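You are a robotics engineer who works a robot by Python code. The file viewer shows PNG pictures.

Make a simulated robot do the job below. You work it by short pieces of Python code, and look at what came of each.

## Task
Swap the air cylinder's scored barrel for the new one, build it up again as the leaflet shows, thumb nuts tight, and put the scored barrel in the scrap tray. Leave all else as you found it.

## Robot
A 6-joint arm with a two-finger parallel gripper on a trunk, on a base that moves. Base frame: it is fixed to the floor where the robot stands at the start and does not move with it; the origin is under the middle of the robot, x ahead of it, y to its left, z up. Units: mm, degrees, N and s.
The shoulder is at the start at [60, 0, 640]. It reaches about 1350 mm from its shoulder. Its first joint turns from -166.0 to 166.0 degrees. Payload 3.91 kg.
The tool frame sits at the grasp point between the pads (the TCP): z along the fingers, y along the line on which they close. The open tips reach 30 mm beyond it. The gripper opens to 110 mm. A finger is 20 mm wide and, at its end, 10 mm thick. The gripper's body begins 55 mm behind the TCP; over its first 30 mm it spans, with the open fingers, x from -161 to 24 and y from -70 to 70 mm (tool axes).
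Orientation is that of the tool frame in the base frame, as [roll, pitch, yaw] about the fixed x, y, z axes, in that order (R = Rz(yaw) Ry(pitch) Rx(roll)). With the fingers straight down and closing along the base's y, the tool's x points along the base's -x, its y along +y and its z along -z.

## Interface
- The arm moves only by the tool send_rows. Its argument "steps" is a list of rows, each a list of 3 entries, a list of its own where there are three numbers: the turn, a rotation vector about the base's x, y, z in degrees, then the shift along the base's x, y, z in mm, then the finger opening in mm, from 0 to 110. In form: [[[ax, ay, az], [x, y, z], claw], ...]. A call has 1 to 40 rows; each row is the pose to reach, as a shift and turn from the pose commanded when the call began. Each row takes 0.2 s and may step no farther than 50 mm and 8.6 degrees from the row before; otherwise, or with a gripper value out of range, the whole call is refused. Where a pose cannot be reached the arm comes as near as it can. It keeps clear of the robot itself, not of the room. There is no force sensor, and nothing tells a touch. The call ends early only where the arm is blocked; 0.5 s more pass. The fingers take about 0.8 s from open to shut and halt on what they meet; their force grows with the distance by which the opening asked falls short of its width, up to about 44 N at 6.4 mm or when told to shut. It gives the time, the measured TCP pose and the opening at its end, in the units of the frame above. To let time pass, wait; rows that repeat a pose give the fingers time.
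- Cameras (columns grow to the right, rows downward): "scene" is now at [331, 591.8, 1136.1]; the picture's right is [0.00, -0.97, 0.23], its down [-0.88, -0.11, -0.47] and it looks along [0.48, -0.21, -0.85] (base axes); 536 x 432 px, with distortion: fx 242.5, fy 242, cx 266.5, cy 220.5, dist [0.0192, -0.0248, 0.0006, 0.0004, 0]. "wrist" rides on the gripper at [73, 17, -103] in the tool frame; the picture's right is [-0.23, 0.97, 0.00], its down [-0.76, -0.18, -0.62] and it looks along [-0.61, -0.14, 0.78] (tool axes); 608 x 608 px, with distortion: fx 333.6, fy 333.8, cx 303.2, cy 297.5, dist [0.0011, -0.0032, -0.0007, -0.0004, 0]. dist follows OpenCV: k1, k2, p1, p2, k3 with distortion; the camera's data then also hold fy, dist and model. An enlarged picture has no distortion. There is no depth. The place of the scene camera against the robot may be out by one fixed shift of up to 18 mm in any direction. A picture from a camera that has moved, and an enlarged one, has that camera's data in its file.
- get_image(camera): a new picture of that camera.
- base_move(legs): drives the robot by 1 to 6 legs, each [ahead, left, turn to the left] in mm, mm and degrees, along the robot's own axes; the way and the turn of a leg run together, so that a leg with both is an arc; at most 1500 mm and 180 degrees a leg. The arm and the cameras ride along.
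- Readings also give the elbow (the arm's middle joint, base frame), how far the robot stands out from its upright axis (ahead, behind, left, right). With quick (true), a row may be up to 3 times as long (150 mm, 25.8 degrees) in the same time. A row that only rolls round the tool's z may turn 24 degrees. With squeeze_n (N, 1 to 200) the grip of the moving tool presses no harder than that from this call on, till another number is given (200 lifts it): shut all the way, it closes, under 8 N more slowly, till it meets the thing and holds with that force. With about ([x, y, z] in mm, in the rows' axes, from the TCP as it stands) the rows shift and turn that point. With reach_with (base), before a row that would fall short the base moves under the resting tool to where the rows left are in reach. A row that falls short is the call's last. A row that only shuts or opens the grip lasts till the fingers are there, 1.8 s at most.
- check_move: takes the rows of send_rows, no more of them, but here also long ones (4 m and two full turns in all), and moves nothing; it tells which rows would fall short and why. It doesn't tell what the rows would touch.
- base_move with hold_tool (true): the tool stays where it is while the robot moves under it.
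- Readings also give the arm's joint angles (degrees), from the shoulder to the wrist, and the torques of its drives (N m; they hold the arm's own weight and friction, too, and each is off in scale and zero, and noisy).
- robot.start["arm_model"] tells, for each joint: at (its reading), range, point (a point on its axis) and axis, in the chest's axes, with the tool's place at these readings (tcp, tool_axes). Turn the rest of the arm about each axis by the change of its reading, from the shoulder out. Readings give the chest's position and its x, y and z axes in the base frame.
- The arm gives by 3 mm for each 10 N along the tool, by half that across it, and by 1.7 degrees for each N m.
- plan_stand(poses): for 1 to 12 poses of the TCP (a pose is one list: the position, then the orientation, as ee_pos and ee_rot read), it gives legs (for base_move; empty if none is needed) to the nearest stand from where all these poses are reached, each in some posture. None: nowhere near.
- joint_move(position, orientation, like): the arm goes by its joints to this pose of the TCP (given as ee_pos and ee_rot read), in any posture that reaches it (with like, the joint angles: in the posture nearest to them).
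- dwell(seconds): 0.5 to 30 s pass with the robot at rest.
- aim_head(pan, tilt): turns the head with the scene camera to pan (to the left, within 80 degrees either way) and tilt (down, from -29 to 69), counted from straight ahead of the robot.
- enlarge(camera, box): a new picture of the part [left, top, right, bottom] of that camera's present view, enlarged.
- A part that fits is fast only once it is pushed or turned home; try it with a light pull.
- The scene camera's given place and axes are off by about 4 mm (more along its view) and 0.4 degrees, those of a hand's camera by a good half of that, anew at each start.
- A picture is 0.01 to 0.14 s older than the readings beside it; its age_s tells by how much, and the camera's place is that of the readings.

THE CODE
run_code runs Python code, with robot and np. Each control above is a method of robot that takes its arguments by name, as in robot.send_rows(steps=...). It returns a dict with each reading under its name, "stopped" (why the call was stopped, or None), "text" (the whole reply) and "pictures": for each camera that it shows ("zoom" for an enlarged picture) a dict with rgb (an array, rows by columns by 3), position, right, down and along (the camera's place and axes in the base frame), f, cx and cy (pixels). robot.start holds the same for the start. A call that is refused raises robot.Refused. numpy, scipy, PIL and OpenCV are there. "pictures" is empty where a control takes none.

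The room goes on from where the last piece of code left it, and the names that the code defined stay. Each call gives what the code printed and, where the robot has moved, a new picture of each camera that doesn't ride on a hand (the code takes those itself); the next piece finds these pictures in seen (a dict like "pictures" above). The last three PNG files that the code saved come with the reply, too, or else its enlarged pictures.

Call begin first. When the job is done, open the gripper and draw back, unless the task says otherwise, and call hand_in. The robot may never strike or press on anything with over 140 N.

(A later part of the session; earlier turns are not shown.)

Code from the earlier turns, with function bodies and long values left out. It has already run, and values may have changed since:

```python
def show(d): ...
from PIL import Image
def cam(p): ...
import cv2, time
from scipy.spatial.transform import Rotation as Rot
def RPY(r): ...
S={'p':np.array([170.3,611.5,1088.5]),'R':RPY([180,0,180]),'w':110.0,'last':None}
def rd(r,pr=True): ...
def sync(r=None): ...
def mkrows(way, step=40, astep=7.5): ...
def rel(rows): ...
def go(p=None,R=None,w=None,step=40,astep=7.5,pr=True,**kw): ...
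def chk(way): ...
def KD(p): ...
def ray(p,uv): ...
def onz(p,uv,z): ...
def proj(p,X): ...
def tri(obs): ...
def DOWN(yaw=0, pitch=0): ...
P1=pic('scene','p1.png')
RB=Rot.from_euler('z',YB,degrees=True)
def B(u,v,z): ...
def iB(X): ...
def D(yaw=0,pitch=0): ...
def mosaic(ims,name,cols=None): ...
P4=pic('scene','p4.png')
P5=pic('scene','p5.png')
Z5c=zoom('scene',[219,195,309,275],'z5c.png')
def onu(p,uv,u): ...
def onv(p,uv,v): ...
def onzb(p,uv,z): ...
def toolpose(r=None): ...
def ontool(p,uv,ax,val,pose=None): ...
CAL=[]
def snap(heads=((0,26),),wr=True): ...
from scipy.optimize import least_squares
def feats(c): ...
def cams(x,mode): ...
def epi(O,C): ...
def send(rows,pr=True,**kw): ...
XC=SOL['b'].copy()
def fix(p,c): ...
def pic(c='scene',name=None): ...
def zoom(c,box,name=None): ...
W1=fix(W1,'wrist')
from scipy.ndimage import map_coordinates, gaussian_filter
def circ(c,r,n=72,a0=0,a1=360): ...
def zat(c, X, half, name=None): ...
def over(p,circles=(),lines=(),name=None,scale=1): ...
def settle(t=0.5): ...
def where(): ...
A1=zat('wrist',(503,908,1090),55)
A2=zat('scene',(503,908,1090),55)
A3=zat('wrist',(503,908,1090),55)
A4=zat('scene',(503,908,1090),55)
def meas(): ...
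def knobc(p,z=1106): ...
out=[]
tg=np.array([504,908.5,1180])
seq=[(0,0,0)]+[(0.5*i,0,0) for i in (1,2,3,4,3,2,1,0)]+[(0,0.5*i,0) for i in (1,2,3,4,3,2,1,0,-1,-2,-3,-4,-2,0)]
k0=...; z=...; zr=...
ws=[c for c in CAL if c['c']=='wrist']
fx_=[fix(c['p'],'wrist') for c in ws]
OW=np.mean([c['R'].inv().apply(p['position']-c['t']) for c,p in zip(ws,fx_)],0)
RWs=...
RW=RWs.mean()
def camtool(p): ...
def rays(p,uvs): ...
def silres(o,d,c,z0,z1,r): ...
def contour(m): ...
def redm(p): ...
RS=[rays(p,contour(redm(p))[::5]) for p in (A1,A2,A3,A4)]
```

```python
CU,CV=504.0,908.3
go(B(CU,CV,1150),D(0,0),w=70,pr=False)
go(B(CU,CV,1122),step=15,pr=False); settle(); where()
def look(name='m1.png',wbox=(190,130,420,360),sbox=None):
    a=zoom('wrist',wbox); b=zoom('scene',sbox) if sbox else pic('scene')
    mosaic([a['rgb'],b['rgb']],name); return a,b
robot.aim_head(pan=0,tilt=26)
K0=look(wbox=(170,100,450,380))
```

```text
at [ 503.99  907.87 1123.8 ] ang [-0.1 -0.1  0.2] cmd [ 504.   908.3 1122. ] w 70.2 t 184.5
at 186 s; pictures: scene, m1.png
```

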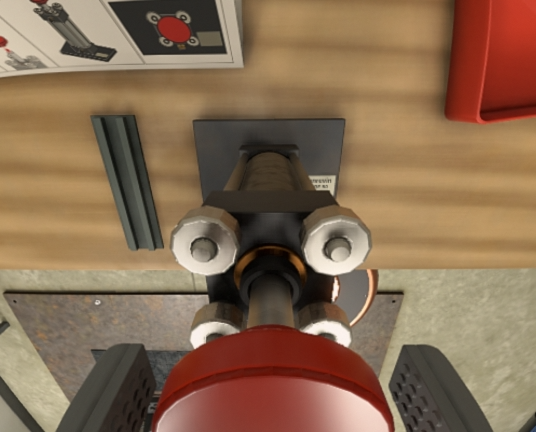

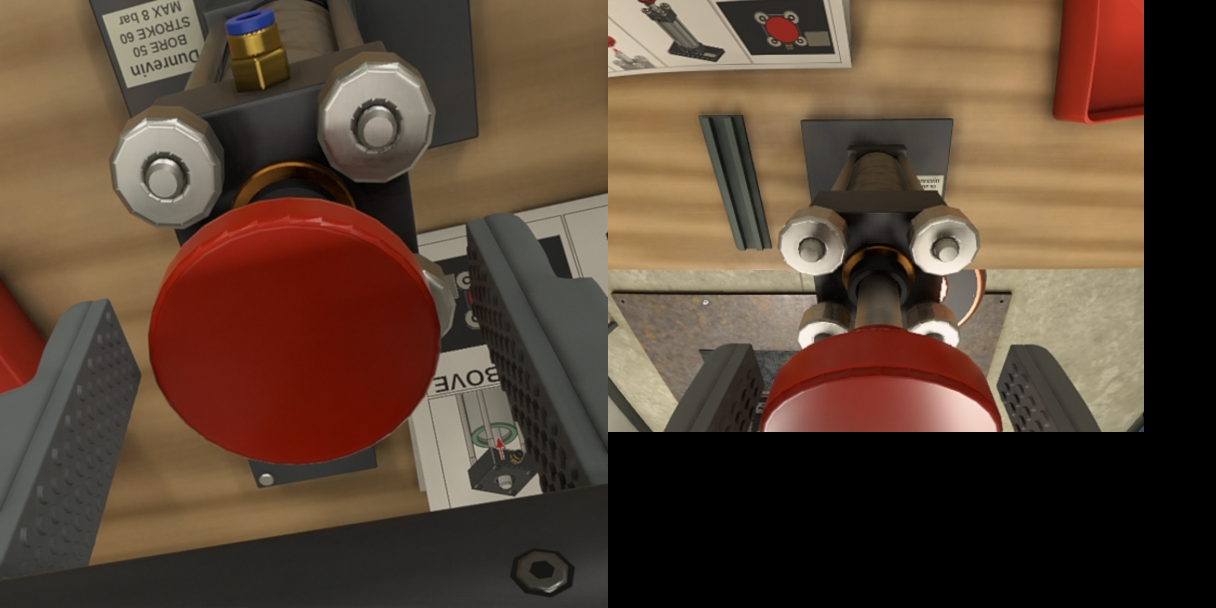

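```python
go(w=0,pr=False); settle(); where(); print(S['last']['joint torques'])
K1=(zoom('wrist',(170,100,450,380)),pic('scene'))
for dz in (3,3):
    go(S['p']+[0,0,dz],pr=False); settle(); where(); print(S['last']['joint torques'])
K2=(zoom('wrist',(170,100,450,380)),pic('scene'))
mosaic([K1[0]['rgb'],K1[1]['rgb'],K2[0]['rgb'],K2[1]['rgb']],'m1.png',2)
```

```text
at [ 504.23  907.73 1123.8 ] ang [ 0.1 -0.1  0.1] cmd [ 504.   908.3 1122. ] w 52.7 t 187.1
[0.0, -17.61, 0.3, -23.06, -0.19, -0.07, 0.04]
at [ 503.39  906.59 1123.9 ] ang [-0.  -0.1  0.1] cmd [ 504.   908.3 1125. ] w 52.7 t 188.2
[-0.32, -21.02, -0.59, -24.99, -0.08, -0.08, 0.07]
at [ 504.57  908.43 1124.7 ] ang [-0.  -0.1  0.1] cmd [ 504.   908.3 1128. ] w 52.7 t 189.2
[0.26, -19.89, 0.38, -25.99, 0.01, -0.25, 0.07]
at 189 s; pictures: scene, m1.png
```

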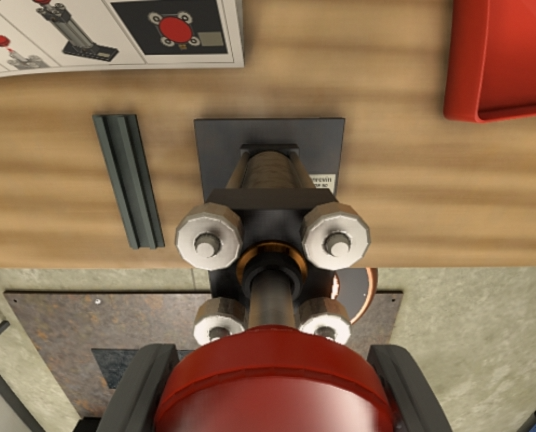

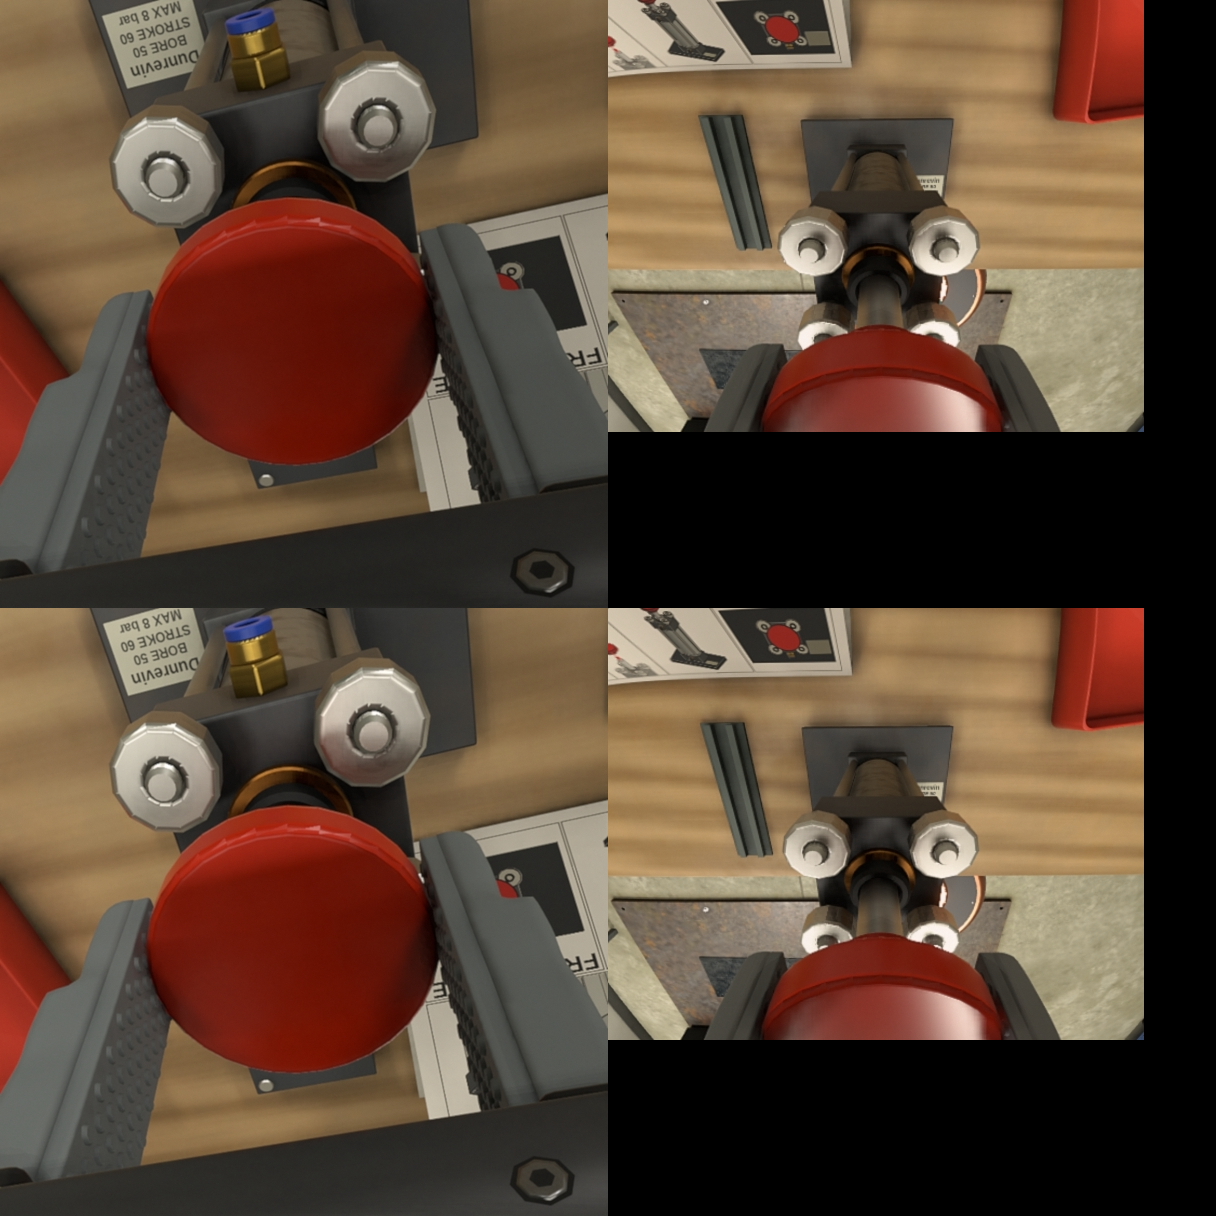

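```python
ims=[]
for k,dz in enumerate((3,3,4,4)):
    go(S['p']+[0,0,dz],pr=False); settle(); where(); print(S['last']['joint torques'])
    ims.append(zoom('scene',(170,200,370,380))['rgb'])
    if S['p'][2]-S['last']['ee_pos'][2]>7: break
mosaic(ims,'m1.png',2)
```

```text
at [ 504.25  910.52 1128.4 ] ang [-0.1  0.   0.3] cmd [ 504.   908.3 1131. ] w 52.7 t 190.2
[0.34, -21.1, -0.19, -26.1, 0.11, -0.29, 0.05]
at [ 504.01  908.6  1133.4 ] ang [0.  0.  0.3] cmd [ 504.   908.3 1134. ] w 52.7 t 191.5
[-0.44, -19.59, -0.19, -25.93, 0.08, 0.02, -0.1]
at [ 503.55  908.79 1137.2 ] ang [-0.1  0.1  0.2] cmd [ 504.   908.3 1138. ] w 52.7 t 192.9
[0.41, -20.84, 0.45, -26.91, 0.22, -0.21, -0.08]
at [ 504.13  909.76 1140.1 ] ang [-0.2  0.1  0.3] cmd [ 504.   908.3 1142. ] w 52.7 t 194.0
[-0.64, -21.68, -1.33, -26.27, 0.41, -0.15, 0.07]
at 194 s; pictures: scene, m1.png
```

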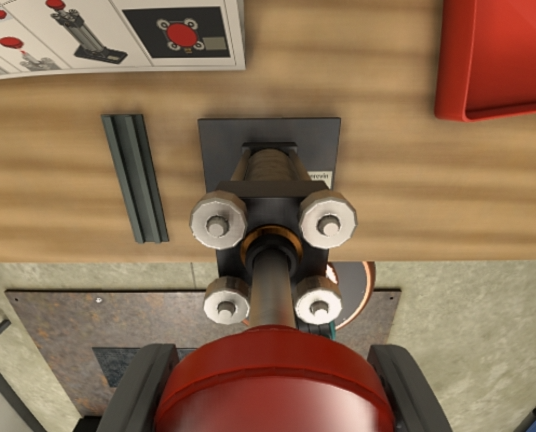

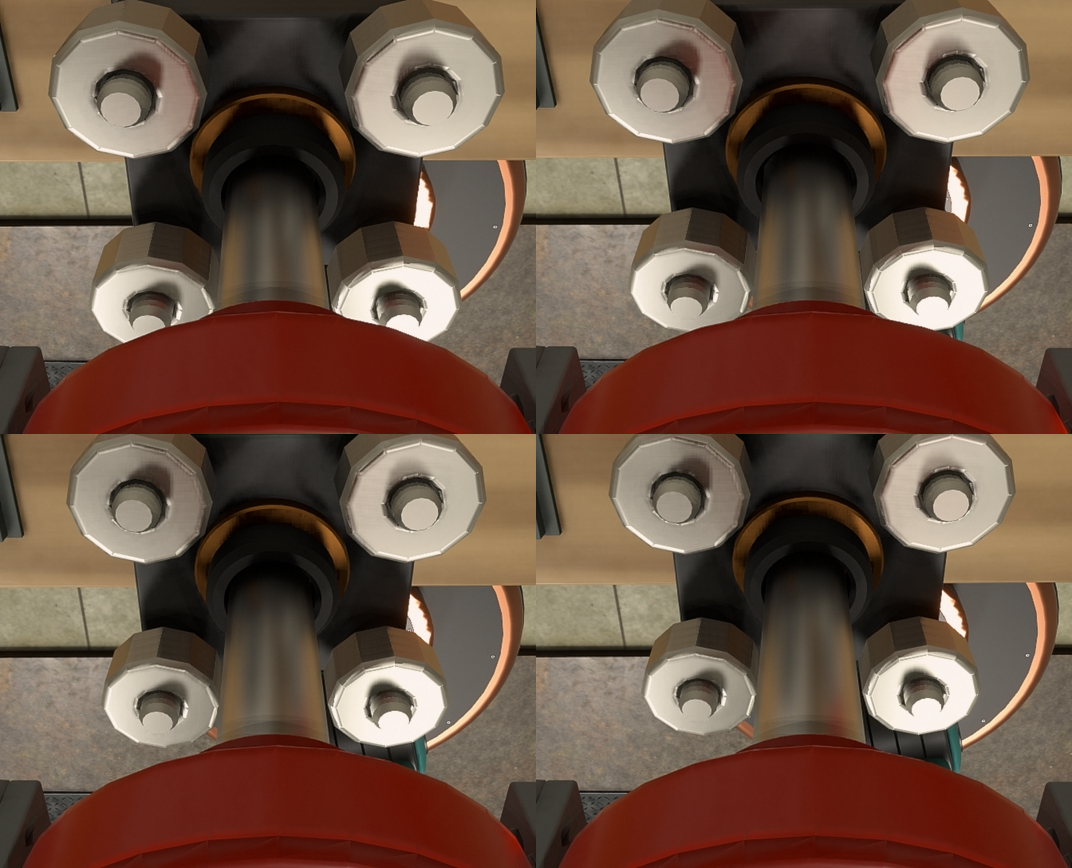

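```python
ims=[]
go(B(CU,CV+0.3,1166),step=6,pr=False); settle(); where(); print(S['last']['joint torques'])
for k in range(8):
    go(S['p']+[0,0,3.5],pr=False); settle(); where(); print(S['last']['joint torques'])
    ims.append(zoom('scene',(150,100,400,380))['rgb'])
    if S['p'][2]-S['last']['ee_pos'][2]>5.5: break
mosaic(ims[-4:],'m1.png',2)
```

```text
at [ 503.19  909.42 1163.6 ] ang [-0.2  0.1  0.3] cmd [ 504.   908.6 1166. ] w 52.7 t 195.9
[-1.2, -22.04, -0.61, -25.6, 0.27, -0.33, 0.12]
at [ 503.04  910.83 1169.  ] ang [-0.4  0.   0.2] cmd [ 504.   908.6 1169.5] w 52.7 t 197.1
[-1.41, -21.36, 0.57, -25.39, 0.55, -0.44, 0.08]
at [ 504.3   909.91 1172.8 ] ang [-0.4  0.1  0.3] cmd [ 504.   908.6 1173. ] w 52.7 t 198.2
[-1.09, -21.86, -0.48, -26.71, 0.47, -0.44, 0.03]
at [ 504.01  911.49 1175.9 ] ang [-0.4  0.1  0.3] cmd [ 504.   908.6 1176.5] w 52.7 t 199.5
[-1.08, -21.25, -0.88, -25.86, 0.22, -0.29, 0.11]
at [ 503.45  909.59 1180.  ] ang [-0.4  0.1  0.3] cmd [ 504.   908.6 1180. ] w 52.7 t 200.6
[-0.02, -20.03, -0.47, -25.23, 0.5, -0.07, 0.02]
at [ 503.06  910.32 1182.4 ] ang [-0.4  0.1  0.2] cmd [ 504.   908.6 1183.5] w 52.7 t 201.7
[0.12, -22.02, 1.49, -26.2, 0.61, -0.37, -0.01]
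at [ 503.79  910.71 1187.  ] ang [ 0.  -0.1  0.2] cmd [ 504.   908.6 1187. ] w 52.7 t 202.9
[0.15, -19.54, 0.18, -23.5, -0.01, -0.16, 0.05]
at [ 504.62  910.3  1189.8 ] ang [ 0.  -0.1  0.2] cmd [ 504.   908.6 1190.5] w 52.7 t 204.1
[-0.28, -18.91, -0.34, -22.9, 0.07, -0.11, 0.13]
at [ 504.4   909.11 1192.5 ] ang [ 0.  -0.1  0.2] cmd [ 504.   908.6 1194. ] w 52.7 t 205.2
[-0.74, -19.37, 0.3, -22.04, 0.07, -0.3, 0.2]
at 205 s; pictures: scene, m1.png
```

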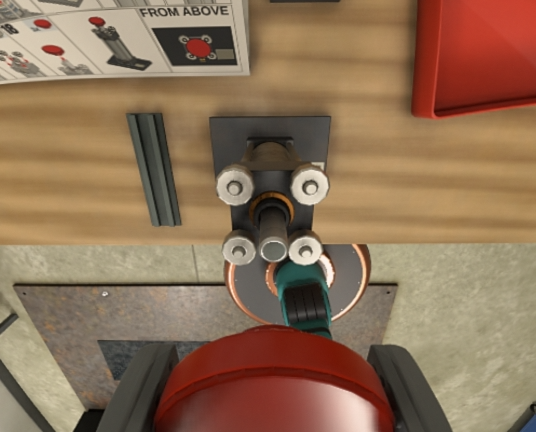

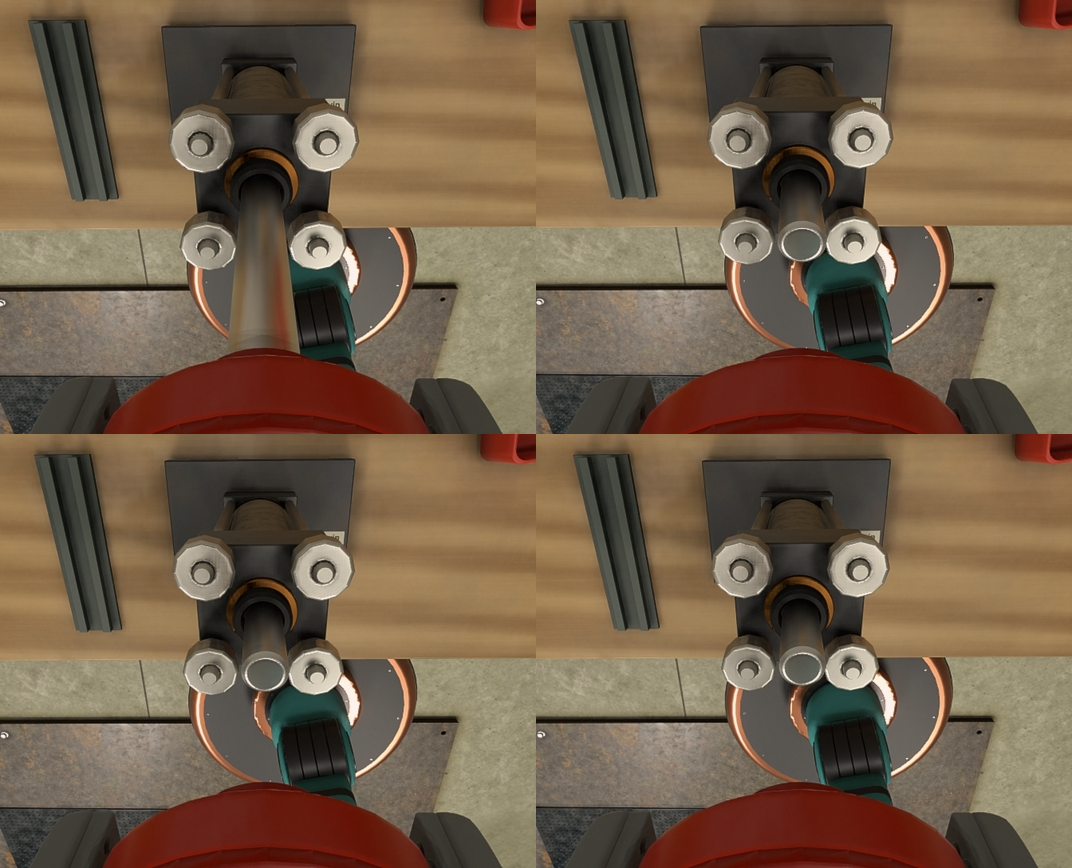

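```python
KH=(zoom('wrist',(170,100,450,380)),pic('scene'))
def ortho(p,u0,u1,v0,v1,z,res=1.0):
    U,V=np.meshgrid(np.arange(u1,u0,-res),np.arange(v1,v0,-res),indexing='ij')
    X=RB.apply(np.c_[U.ravel(),V.ravel(),np.full(U.size,z)])
    q=proj(p,X).astype(np.float32).reshape(U.shape+(2,))
    return cv2.remap(p['rgb'],q[...,0],q[...,1],cv2.INTER_CUBIC)
sc=[fix(c['p'],'scene') for c in CAL if c['c']=='scene']
for (u0,u1,v0,v1) in [(380,540,720,790),(380,450,1000,1040),(580,660,730,800)]:
    res=[]
    for z in np.arange(838,854,1.0):
        ims=[]
        for p in [P1,P4,sc[1],sc[3],sc[15],sc[18]]:
            g=ortho(p,u0,u1,v0,v1,z,2).astype(float).mean(2); g=gaussian_filter(g,1)-gaussian_filter(g,6); ims.append((g-g.mean())/g.std())
        res.append(np.mean([np.mean(a*b) for i,a in enumerate(ims) for b in ims[:i]]))
    print(np.round(res,2),838+np.argmax(res))
go(B(420,760,1200),pr=False); robot.aim_head(pan=0,tilt=0); settle()
M=pic('scene'); Image.fromarray(ortho(M,320,820,380,1150,845)).save('m1.png')
```

```text
[0.4  0.44 0.47 0.52 0.56 0.6  0.63 0.67 0.7  0.72 0.74 0.75 0.76 0.76 0.75 0.74] 851
code34:14: RuntimeWarning: invalid value encountered in divide
  g=ortho(p,u0,u1,v0,v1,z,2).astype(float).mean(2); g=gaussian_filter(g,1)-gaussian_filter(g,6); ims.append((g-g.mean())/g.std())
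[ nan  nan  nan  nan 0.43 0.45 0.47 0.49 0.5  0.52 0.54 0.56 0.58 0.59 0.59 0.57] 838
[0.57 0.62 0.67 0.72 0.76 0.8  0.84 0.87 0.9  0.92 0.94 0.95 0.95 0.95 0.95 0.94] 850
at 209 s; pictures: scene, m1.png
```

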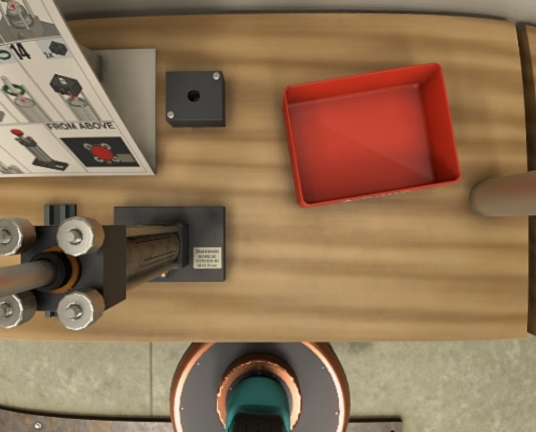

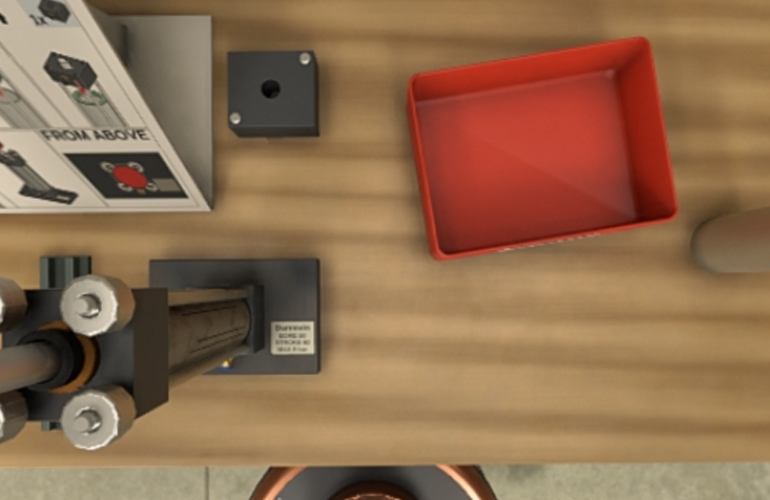

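```python
print('tray corner',iB(tri([(M,(301,206)),(P5,(420,347))])[0]))
PK={'knob':np.array([420,510,883.5])}
go(B(420,510,1100),pr=False); robot.aim_head(pan=0,tilt=24)
go(B(420,510,930),pr=False); go(B(420,510,890),step=10,pr=False); settle(); where(); print(S['last']['joint torques'])
a=look(wbox=(170,100,450,380))
```

```text
tray corner [558.18 717.43 883.19]
at [420.5  511.38 889.5 ] ang [ 0.  -0.1  0.2] cmd [420. 510. 890.] w 52.7 t 215.8
[-0.1, -17.84, 0.23, -23.3, 0.13, -0.18, -0.01]
at 216 s; pictures: scene, m1.png
```

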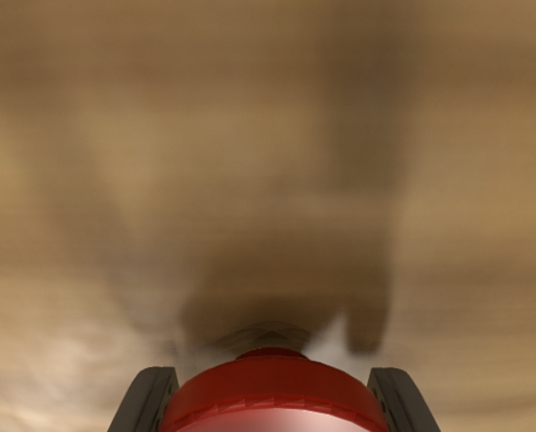

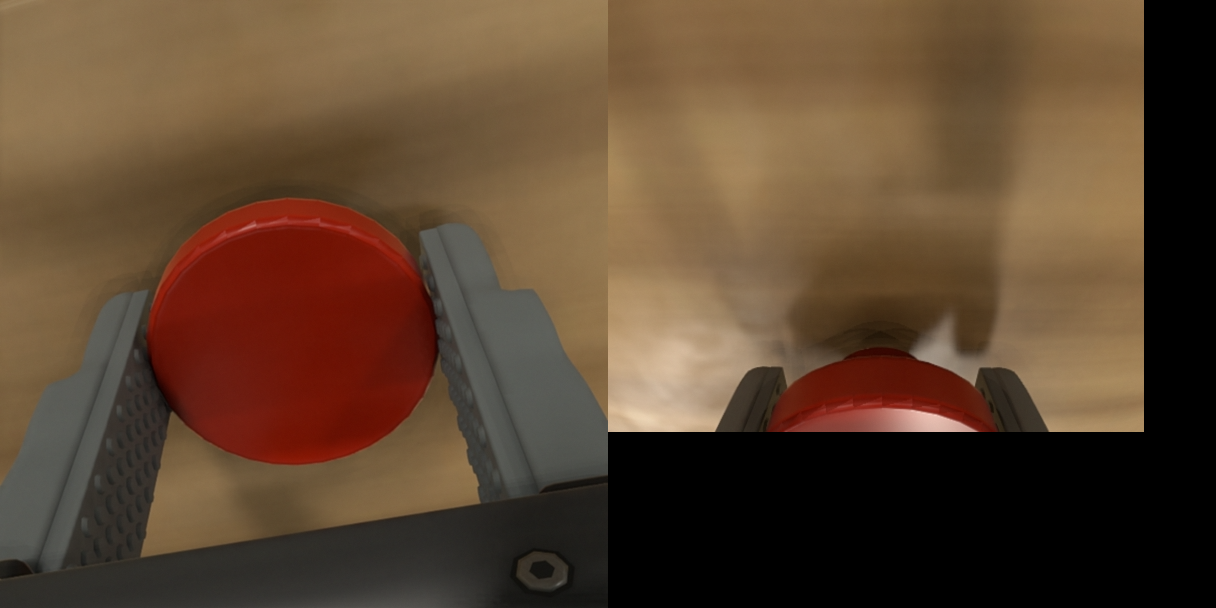

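```python
def tq(n=3):
    T=[]
    for i in range(n): T.append(settle(0.5)['joint torques'])
    return np.mean(T,0)
print(tq())
for z in (887,885,883.5,882,880.5):
    go(B(420,510,z),pr=False); T=tq(); print(z,meas(),T)
    if T[3]>-20.5: break
```

```text
[  0.62 -17.39  -0.65 -23.66   0.15  -0.12   0.03]
887 [421.37 512.42 886.1 ] [ -0.09 -17.59  -0.5  -23.42   0.13  -0.1    0.14]
885 [420.45 512.4  884.  ] [ -0.45 -17.6   -0.02 -23.21   0.15  -0.15   0.18]
883.5 [420.57 512.32 882.6 ] [ -0.47 -17.46  -0.26 -22.76   0.08  -0.08   0.09]
882 [420.52 512.52 882.4 ] [ -0.32 -17.61  -0.14 -22.5    0.16  -0.06   0.16]
880.5 [420.4  512.59 882.3 ] [ -0.87 -16.17  -0.09 -20.96   0.26   0.11   0.06]
at 227 s; pictures: scene
```

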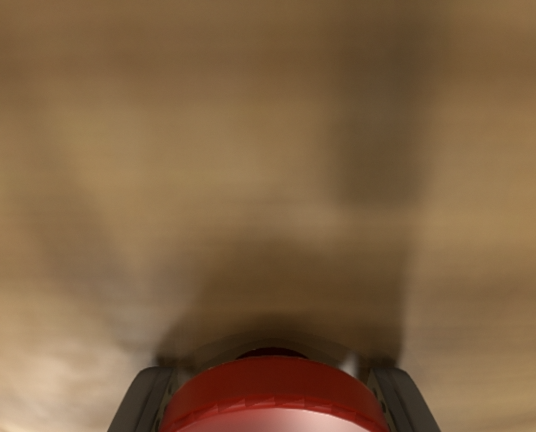

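```python
go(B(420,510,882),pr=False); go(w=56,pr=False); go(w=68,pr=False); settle()
PK['knob']=np.array([420,510,882.5]); KP=zoom('wrist',(170,100,450,380))
go(B(420,510,940),step=20,pr=False); settle(); a=pic('scene')
go(B(420,510,1180),pr=False); go(B(CU,CV,1160),pr=False); settle(1); where()
N1=zat('wrist',(CU,CV,1070),55); N2=zat('scene',(CU,CV,1070),50)
mosaic([KP['rgb'],a['rgb'],N1['rgb'],N2['rgb']],'m1.png',2)
```

```text
at [ 504.93  909.45 1160.3 ] ang [-0.2 -0.2  0.2] cmd [ 504.   908.3 1160. ] w 67.5 t 237.6
at 238 s; pictures: scene, m1.png
```

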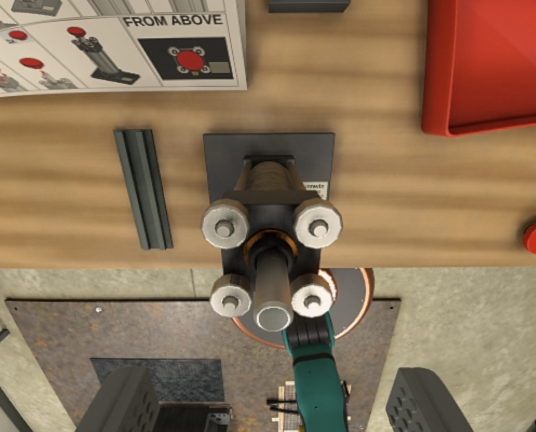

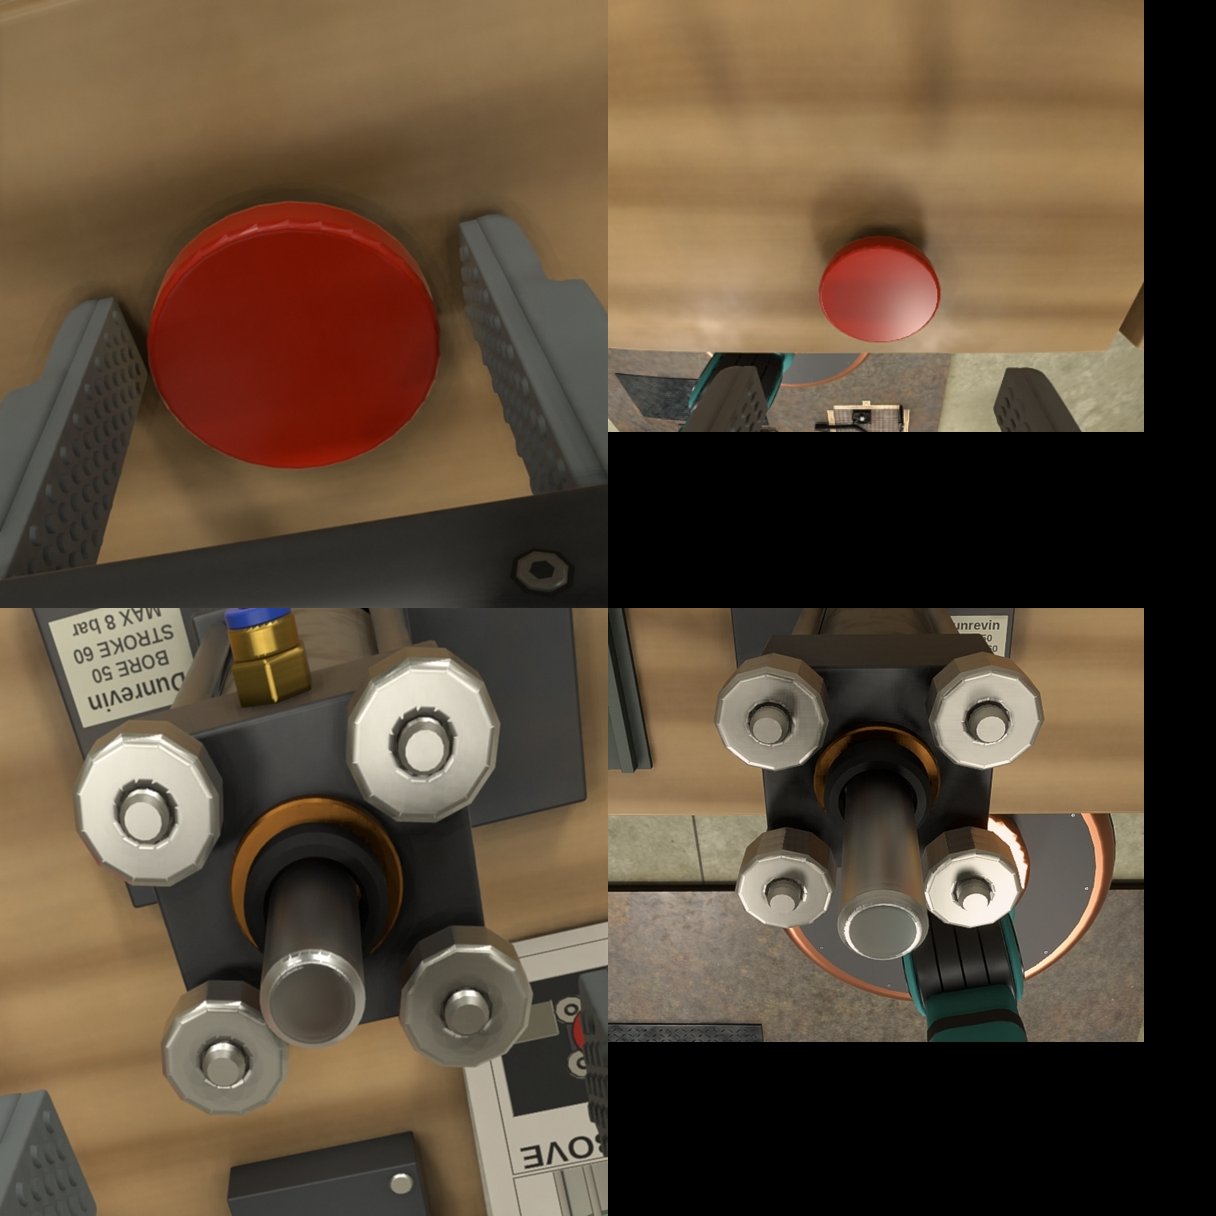

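```python
ob={'FR':((142,213),(366,291)),'FL':((424,141),(176,292)),'BR':((224,460),(381,118)),'BL':((465,408),(161,120)),'rod':((314,392),(276,321))}
for n,(a,b) in ob.items():
    X,e=tri([(N1,a),(N2,b)]); print(n,iB(X),e,'wrist only',onzb(N1,a,1070 if n!='rod' else 1100))
print(iB(camtool(N1)[0]))
for n,uv,u in [('wipTopFront',(267,107),492),('wipBotFront',(267,164),492),('bushTopFront',(267,172),489),('bushBotFront',(267,191),489),('bushL',(180,168),503.7),('nutL',(29,103),481),('nutR',(195,103),481),('nutBL',(30,165),481),('neckL',(64,205),481),('neckR',(164,205),481),('rodtipL',(84,80),481),('rodtip',(111,72),481),('rodtipR',(138,80),481),('nutTopC',(112,97),481),('capTop',(267,222),474.5),('capBot',(267,395),474.5),('greenfront',(267,410),477)]: print(n,onu(Z5c,uv,u))
```

```text
FR [ 483.14  885.33 1070.13] [0.4, 0.4] wrist only [ 483.13  885.75 1070.  ]
FL [ 482.38  931.54 1069.81] [0.9, 0.9] wrist only [ 482.47  932.45 1070.  ]
BR [ 529.17  886.06 1070.12] [0.7, 0.7] wrist only [ 529.13  886.76 1070.  ]
BL [ 528.5   931.82 1069.86] [0.7, 0.7] wrist only [ 528.59  932.51 1070.  ]
rod [ 505.56  908.64 1101.79] [1.0, 1.0] wrist only [ 506.36  909.46 1100.  ]
[ 506.85  910.25 1159.03]
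wipTopFront [ 492.    908.   1062.34]
wipBotFront [ 492.    908.05 1053.2 ]
bushTopFront [ 489.    908.01 1052.58]
bushBotFront [ 489.    908.02 1049.53]
bushL [ 503.7   922.81 1050.01]
nutL [ 481.    943.09 1064.91]
nutR [ 481.    918.48 1064.86]
nutBL [ 481.    943.32 1055.51]
neckL [ 481.    938.45 1049.34]
neckR [ 481.    923.39 1049.31]
rodtipL [ 481.    934.82 1068.34]
rodtip [ 481.    930.8  1069.52]
rodtipR [ 481.    926.85 1068.32]
nutTopC [ 481.    930.76 1065.78]
capTop [ 474.5   907.8  1048.36]
capBot [ 474.5   907.94 1021.65]
greenfront [ 477.    908.   1018.22]
at 238 s; pictures: none, as the robot has not moved
```

```python
ss=[c for c in CAL if c['c']=='scene' and abs(c['h'][1]-26)<0.6]
fs=[fix(c['p'],'scene') for c in ss]
Os=np.array([c['R'].inv().apply(p['position']-c['t']) for c,p in zip(ss,fs)])
OS=Os.mean(0); print(len(ss),OS,Os.std(0),[c['h'] for c in ss])
RSs=Rot.concatenate([c['R'].inv()*Rot.from_matrix(np.stack([p['right'],p['down'],p['along']],1)) for c,p in zip(ss,fs)]); RS_=RSs.mean(); print(np.degrees((RSs*RS_.inv()).as_rotvec()).std(0))
def anchor(p,c,t,R):
    p=dict(p); O,Rc=(OW,RW) if c=='wrist' else (OS,RS_)
    p['position']=t+R.apply(O); p['right'],p['down'],p['along']=(R*Rc).as_matrix().T; p['pose']=(t,R); return p
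def zbox(c,X,half,t,R):
    ref=anchor(W1 if c=='wrist' else P1,c,t,R); h,w=ref['rgb'].shape[:2]
    uv=proj(ref,B(*X))[0]; d=np.linalg.norm(B(*X)-ref['position'])
    hp=max(half*ref['f']/d,min(h,w)/12); hx=hp*w/min(h,w); hy=hp*h/min(h,w)
    l=np.clip(uv[0]-hx,0,max(0,w-2*hx)); tt=np.clip(uv[1]-hy,0,max(0,h-2*hy))
    return [l,tt,min(w,l+2*hx),min(h,tt+2*hy)]
def pair(X,half=30,hs=None):
    # two enlarged views, posed at the COMMANDED position and the measured orientation
    t=S['p'].copy(); R=RPY(S['last']['ee_rot'])
    a=zoom('wrist',zbox('wrist',X,half,t,R)); b=zoom('scene',zbox('scene',X,hs or half,t,R))
    R=Rot.concatenate([R,camtool(a)[1]]).mean()
    return anchor(a,'wrist',t,R),anchor(b,'scene',t,R)
r=robot.aim_head(pan=0,tilt=26); print(r['head pan, tilt'])
CU,CV=504.0,908.3; H=23.0
NUT={'FR':np.array([CU-H,CV-H]),'FL':np.array([CU-H,CV+H]),'BR':np.array([CU+H,CV-H]),'BL':np.array([CU+H,CV+H])}
def model(): return [((*c,1070),2.8) for c in NUT.values()]+[((*c,1066),12.3) for c in NUT.values()]+[((CU,CV,1101.8),6.5)]
go(B(*NUT['FR'],1140),D(45),w=32,pr=False); go(B(*NUT['FR'],1110),step=15,pr=False); settle(); where()
a,b=pair((*NUT['FR'],1066),40); mosaic([over(a,model()),over(b,model())],'m1.png')
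```

```text
16 [-64.58  -4.01 -16.78] [5.89 6.12 1.2 ] [[0.0, 26.1], [0.0, 25.9], [0.0, 26.0], [0.0, 26.0], [0.0, 26.0], [0.0, 26.0], [0.0, 26.1], [0.0, 26.1], [0.0, 26.1], [0.0, 26.1], [0.0, 26.0], [0.0, 26.0], [0.0, 26.0], [0.0, 26.0], [0.0, 26.0], [0.0, 26.0]]
[0.06 0.06 0.06]
[0.0, 26.0]
at [ 481.83  887.82 1110.7 ] ang [-0.2 -0.1 44.9] cmd [ 481.   885.3 1110. ] w 31.7 t 241.8
at 242 s; pictures: scene, m1.png
```

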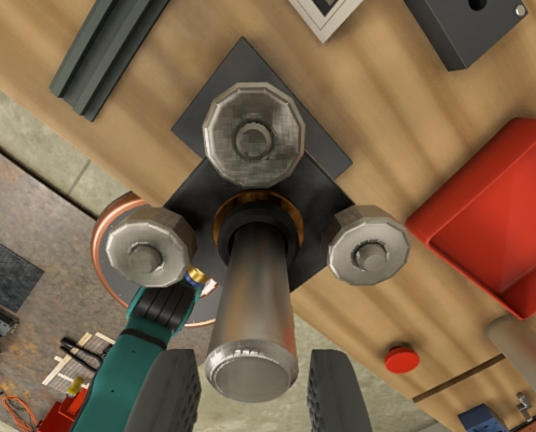

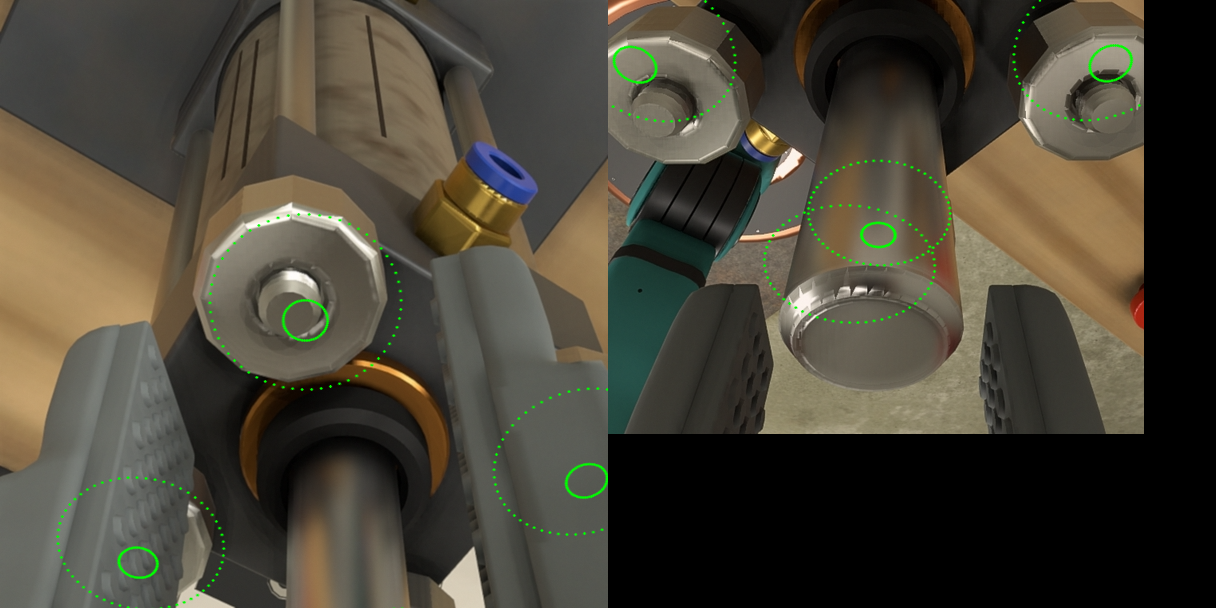

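```python
SH=XC[12:15]
Os=np.array([c['R'].inv().apply(p['position']-SH-c['t']) for c,p in zip(ss,fs)]); OS=Os.mean(0); print(OS,Os.std(0))
def anchor(p,c,t,R):
    p=dict(p); O,Rc=(OW,RW) if c=='wrist' else (OS,RS_)
    p['position']=t+R.apply(O)+(0 if c=='wrist' else SH); p['right'],p['down'],p['along']=(R*Rc).as_matrix().T; p['pose']=(t,R); return p
a,b=pair((*NUT['FR'],1066),40,70); mosaic([over(a,model()),over(b,model())],'m1.png')
```

```text
[-63.25  -4.6  -25.04] [0.62 0.55 0.65]
at 242 s; pictures: m1.png
```

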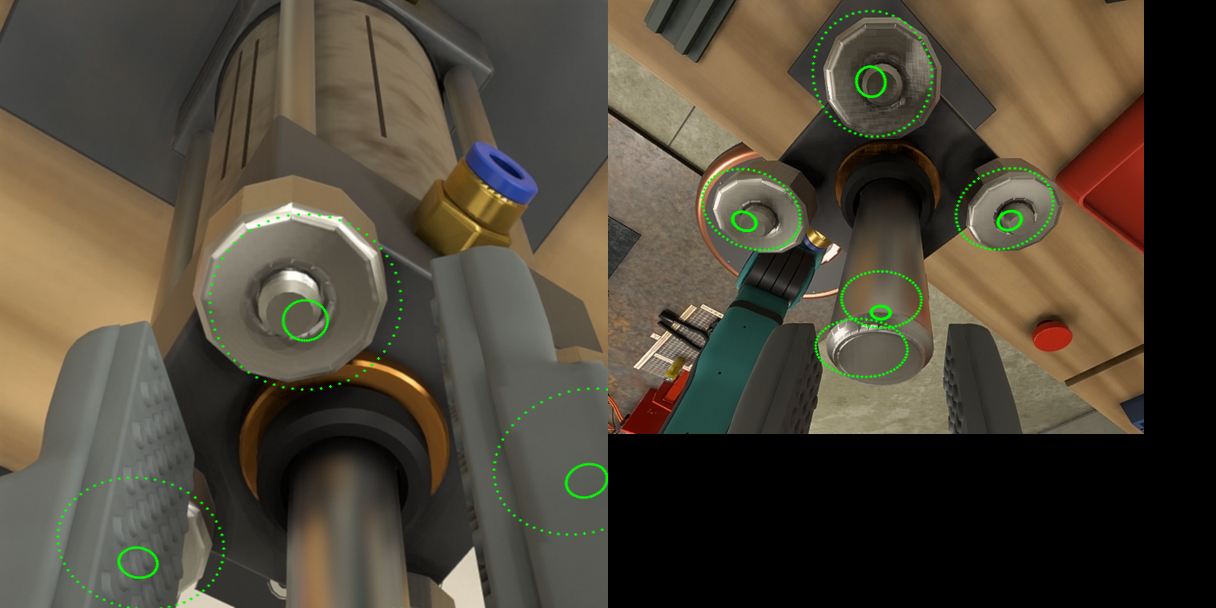

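```python
from scipy.optimize import minimize
def grads(p,sig=1.2):
    key=('g',sig)
    if key not in p:
        g=np.log(p['rgb'].astype(float)+25)
        p[key]=[np.stack([gaussian_filter(g[...,k],sig,order=o) for k in range(3)],-1)*sig for o in ((0,1),(1,0))]
    return p[key]
def fproj(p,X):
    c=RB.apply(X)-p['position']; z=c@p['along']
    return np.c_[p['cx']+p['f']*(c@p['right'])/z,p['cy']+p.get('fy',p['f'])*(c@p['down'])/z]
def escore(p,X,T,sig=1.2,cap=0.06):
    q=fproj(p,X); t=fproj(p,X+0.2*T)-q; t/=np.linalg.norm(t,axis=1)[:,None]+1e-9
    gx,gy=grads(p,sig); s=0
    for k in range(3):
        a=map_coordinates(gx[...,k],[q[:,1],q[:,0]],order=1); b=map_coordinates(gy[...,k],[q[:,1],q[:,0]],order=1)
        s=s+(a*t[:,1]-b*t[:,0])**2
    return np.tanh(np.sqrt(s/3)/cap)
def ring(c,r,n=48,a0=0,a1=360):
    a=np.radians(np.linspace(a0,a1,n,endpoint=False))
    return np.c_[c[0]+r*np.cos(a),c[1]+r*np.sin(a),np.full(n,c[2])],np.c_[-np.sin(a),np.cos(a),0*a]
def gon(c,r,ph,n=12,m=5):
    a=np.radians(ph+360/n*np.arange(n+1)); V=np.c_[c[0]+r*np.cos(a),c[1]+r*np.sin(a),np.full(n+1,c[2])]
    f=(np.arange(m)+.5)/m; X=(V[:-1,None]*(1-f[None,:,None])+V[1:,None]*f[None,:,None]).reshape(-1,3)
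    T=np.repeat(V[1:]-V[:-1],m,0); return X,T/np.linalg.norm(T,axis=1)[:,None]
def cat(*es): return np.concatenate([e[0] for e in es]),np.concatenate([e[1] for e in es])
def draw(p,E,im=None):
    im=p['rgb'].copy() if im is None else im
    for q in fproj(p,E[0]):
        if np.all(abs(q)<1e4): cv2.circle(im,tuple(np.round(q*16).astype(int)),14,(0,255,0),-1,cv2.LINE_AA,4)
    return im
def efit(ps,mk,x0,span,n=400,sigs=(3,1.2),seed=0):
    # maximise edge score; span = search half-range per parameter (0 = fixed)
    x0=np.array(x0,float); span=np.array(span,float); fr=span>0; rg=np.random.default_rng(seed)
    def sc(y,sig):
        x=x0.copy(); x[fr]+=y*span[fr]; E=mk(x)
        return -np.mean([escore(p,*(E[i] if isinstance(E,list) else E),sig).mean() for i,p in enumerate(ps)])+0.05*np.sum(np.maximum(abs(y)-1.2,0))
    Y=np.r_[np.zeros((1,fr.sum())),rg.uniform(-1,1,(n,fr.sum()))]; v=np.array([sc(y,sigs[0]) for y in Y]); best=None
    for y in Y[np.argsort(v)[:5]]:
        for sig in sigs:
            s=minimize(sc,y,args=(sig,),method='Nelder-Mead',options=dict(initial_simplex=np.r_[[y],y+0.12*np.eye(len(y))],xatol=.01,fatol=1e-4)); y=s.x
        if best is None or s.fun<best.fun: best=s
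    x=x0.copy(); x[fr]+=best.x*span[fr]; return x,-best.fun
def nutE(x):
    u,v,z,ph,r1,r2,dz,rb=x
    return cat(gon((u,v,z),r1,ph),gon((u,v,z-dz),r2,ph),ring((u,v,z),rb,24))
a2,_=pair((*NUT['FR'],1066),22)
t0=time.time()
x,s=efit([a2],nutE,[481,883.5,1066,0,11.2,12.3,1,5],[2,2,0,15,.6,.5,.5,.8],n=1500); print(x,s,time.time()-t0)
mosaic([a2['rgb'],draw(a2,nutE(x))],'m1.png')
```

```text
[ 481.83  883.51 1066.      2.23   11.39   12.5     1.56    5.02] 0.7239125626494721 4.448789358139038
at 242 s; pictures: m1.png
```

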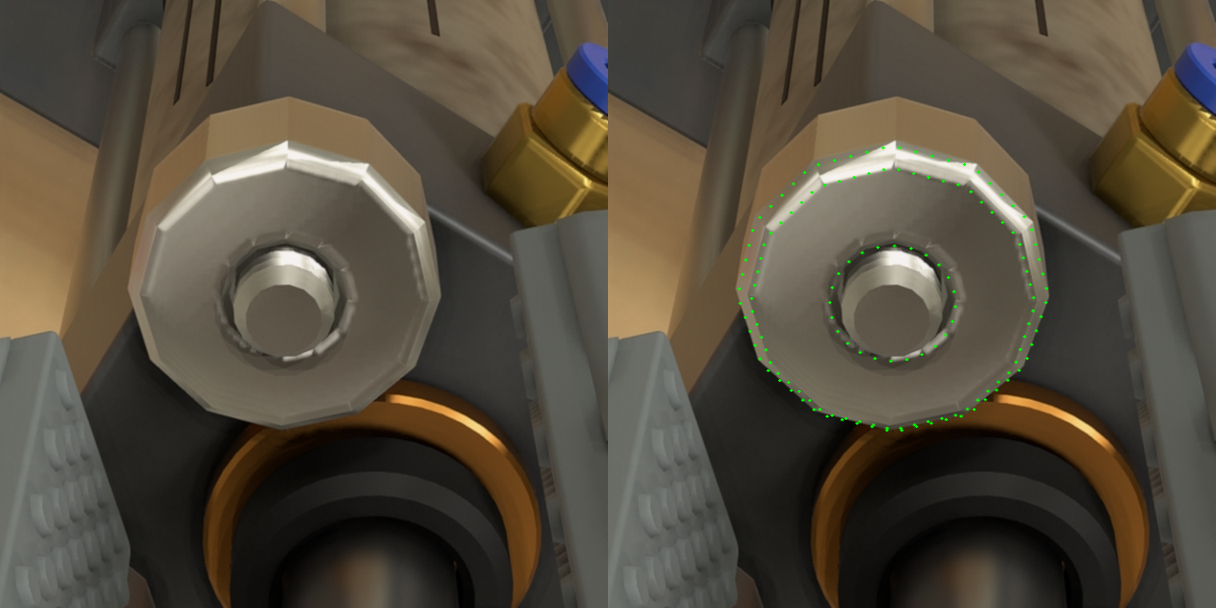

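```python
def nutM(p):
    o=iB(p['position'])
    def mk(x):
        u,v,z,ph=x
        a=np.degrees(np.arctan2(o[1]-v,o[0]-u))
        X,T=gon((u,v,z-10.2),12.5,ph); k=((X[:,0]-u)*np.cos(np.radians(a))+(X[:,1]-v)*np.sin(np.radians(a)))
        k=np.argsort(-k)[:20]
        return cat(gon((u,v,z),11.4,ph),gon((u,v,z-1.1),12.5,ph),ring((u,v,z),5,20),(X[k],T[k]))
    return mk
def wz(X,half=22):
    t=S['p'].copy(); R=RPY(S['last']['ee_rot'])
    a=zoom('wrist',zbox('wrist',X,half,t,R)); R=Rot.concatenate([R,camtool(a)[1]]).mean()
    return anchor(a,'wrist',t,R)
def seenut(c,z,zs=0,sp=3):
    a=wz((*c,z)); mk=nutM(a); x,s=efit([a],mk,[c[0],c[1],z,15],[sp,sp,zs,15],n=900)
    return x,s,draw(a,mk(x))
def centre(c,z,tol=0.45,it=4,ims=None):
    # bring the tool axis over the nut whose top is at z
    for i in range(it):
        x,s,im=seenut(iB(S['p'])[:2],z); e=x[:2]-iB(S['p'])[:2]; print('  nut off',e,'phase',round(x[3]%30,1),'score',round(s,2))
        if ims is not None: ims.append(im)
        if np.linalg.norm(e)<tol or i==it-1: break
        go(S['p']+RB.apply([e[0],e[1],0]),pr=False); settle()
    return x
ims=[]
centre(NUT['FR'],1066,tol=0.8,ims=ims)
go(S['p']*[1,1,0]+[0,0,1085.5],step=8,pr=False); settle(); where()
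x=centre(NUT['FR'],1066,ims=ims); where()
mosaic(ims[-2:],'m1.png')
```

```text
nut off [ 0.38 -2.08] phase 0.4 score 0.67
  nut off [-0.61  0.02] phase 0.5 score 0.65
at [ 480.51  883.67 1083.5 ] ang [-0.2 -0.1 44.9] cmd [ 481.38  883.22 1085.5 ] w 31.7 t 244.7
  nut off [0.55 2.74] phase 2.1 score 0.53
  nut off [-0.31 -0.92] phase 1.2 score 0.6
  nut off [ 0.22 -0.75] phase 1.4 score 0.63
  nut off [0.71 0.88] phase 0.6 score 0.57
at [ 481.67  884.38 1084.  ] ang [-0.2 -0.1 44.9] cmd [ 481.85  884.3  1085.5 ] w 31.7 t 248.1
at 248 s; pictures: scene, m1.png
```

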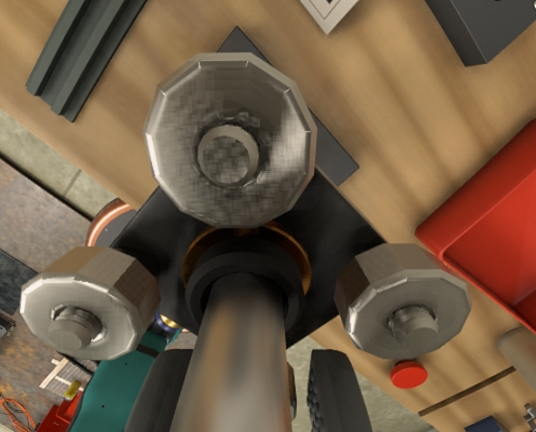

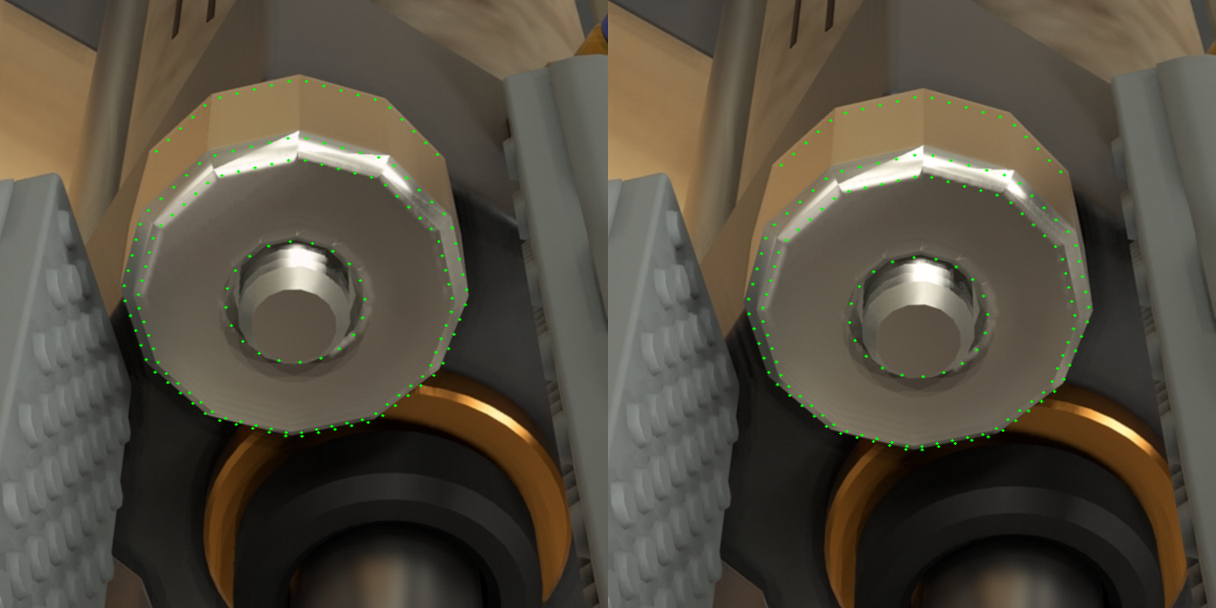

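```python
def seenut2(c,z,zs=2.5,sp=3):
    a,b=pair((*c,z),22,22); ma,mb=nutM(a),nutM(b)
    x,s=efit([a,b],lambda x:[ma(x),mb(x)],[c[0],c[1],z,15],[sp,sp,zs,15],n=1200)
    return x,s,[draw(a,ma(x)),draw(b,mb(x))]
go(R=D(6),pr=False); settle(); where()
x,s,im=seenut2(iB(S['p'])[:2],1066); print(x-np.r_[iB(S['p'])[:2],0,0],s)
mosaic(im+[zoom('wrist',(200,150,420,370))['rgb']],'m1.png')
```

```text
at [ 482.06  884.89 1085.9 ] ang [-0.2  0.   6.4] cmd [ 481.85  884.3  1085.5 ] w 31.7 t 250.4
[  -0.55   -0.21 1067.21   30.03] 0.5897796737887993
at 250 s; pictures: scene, m1.png
```

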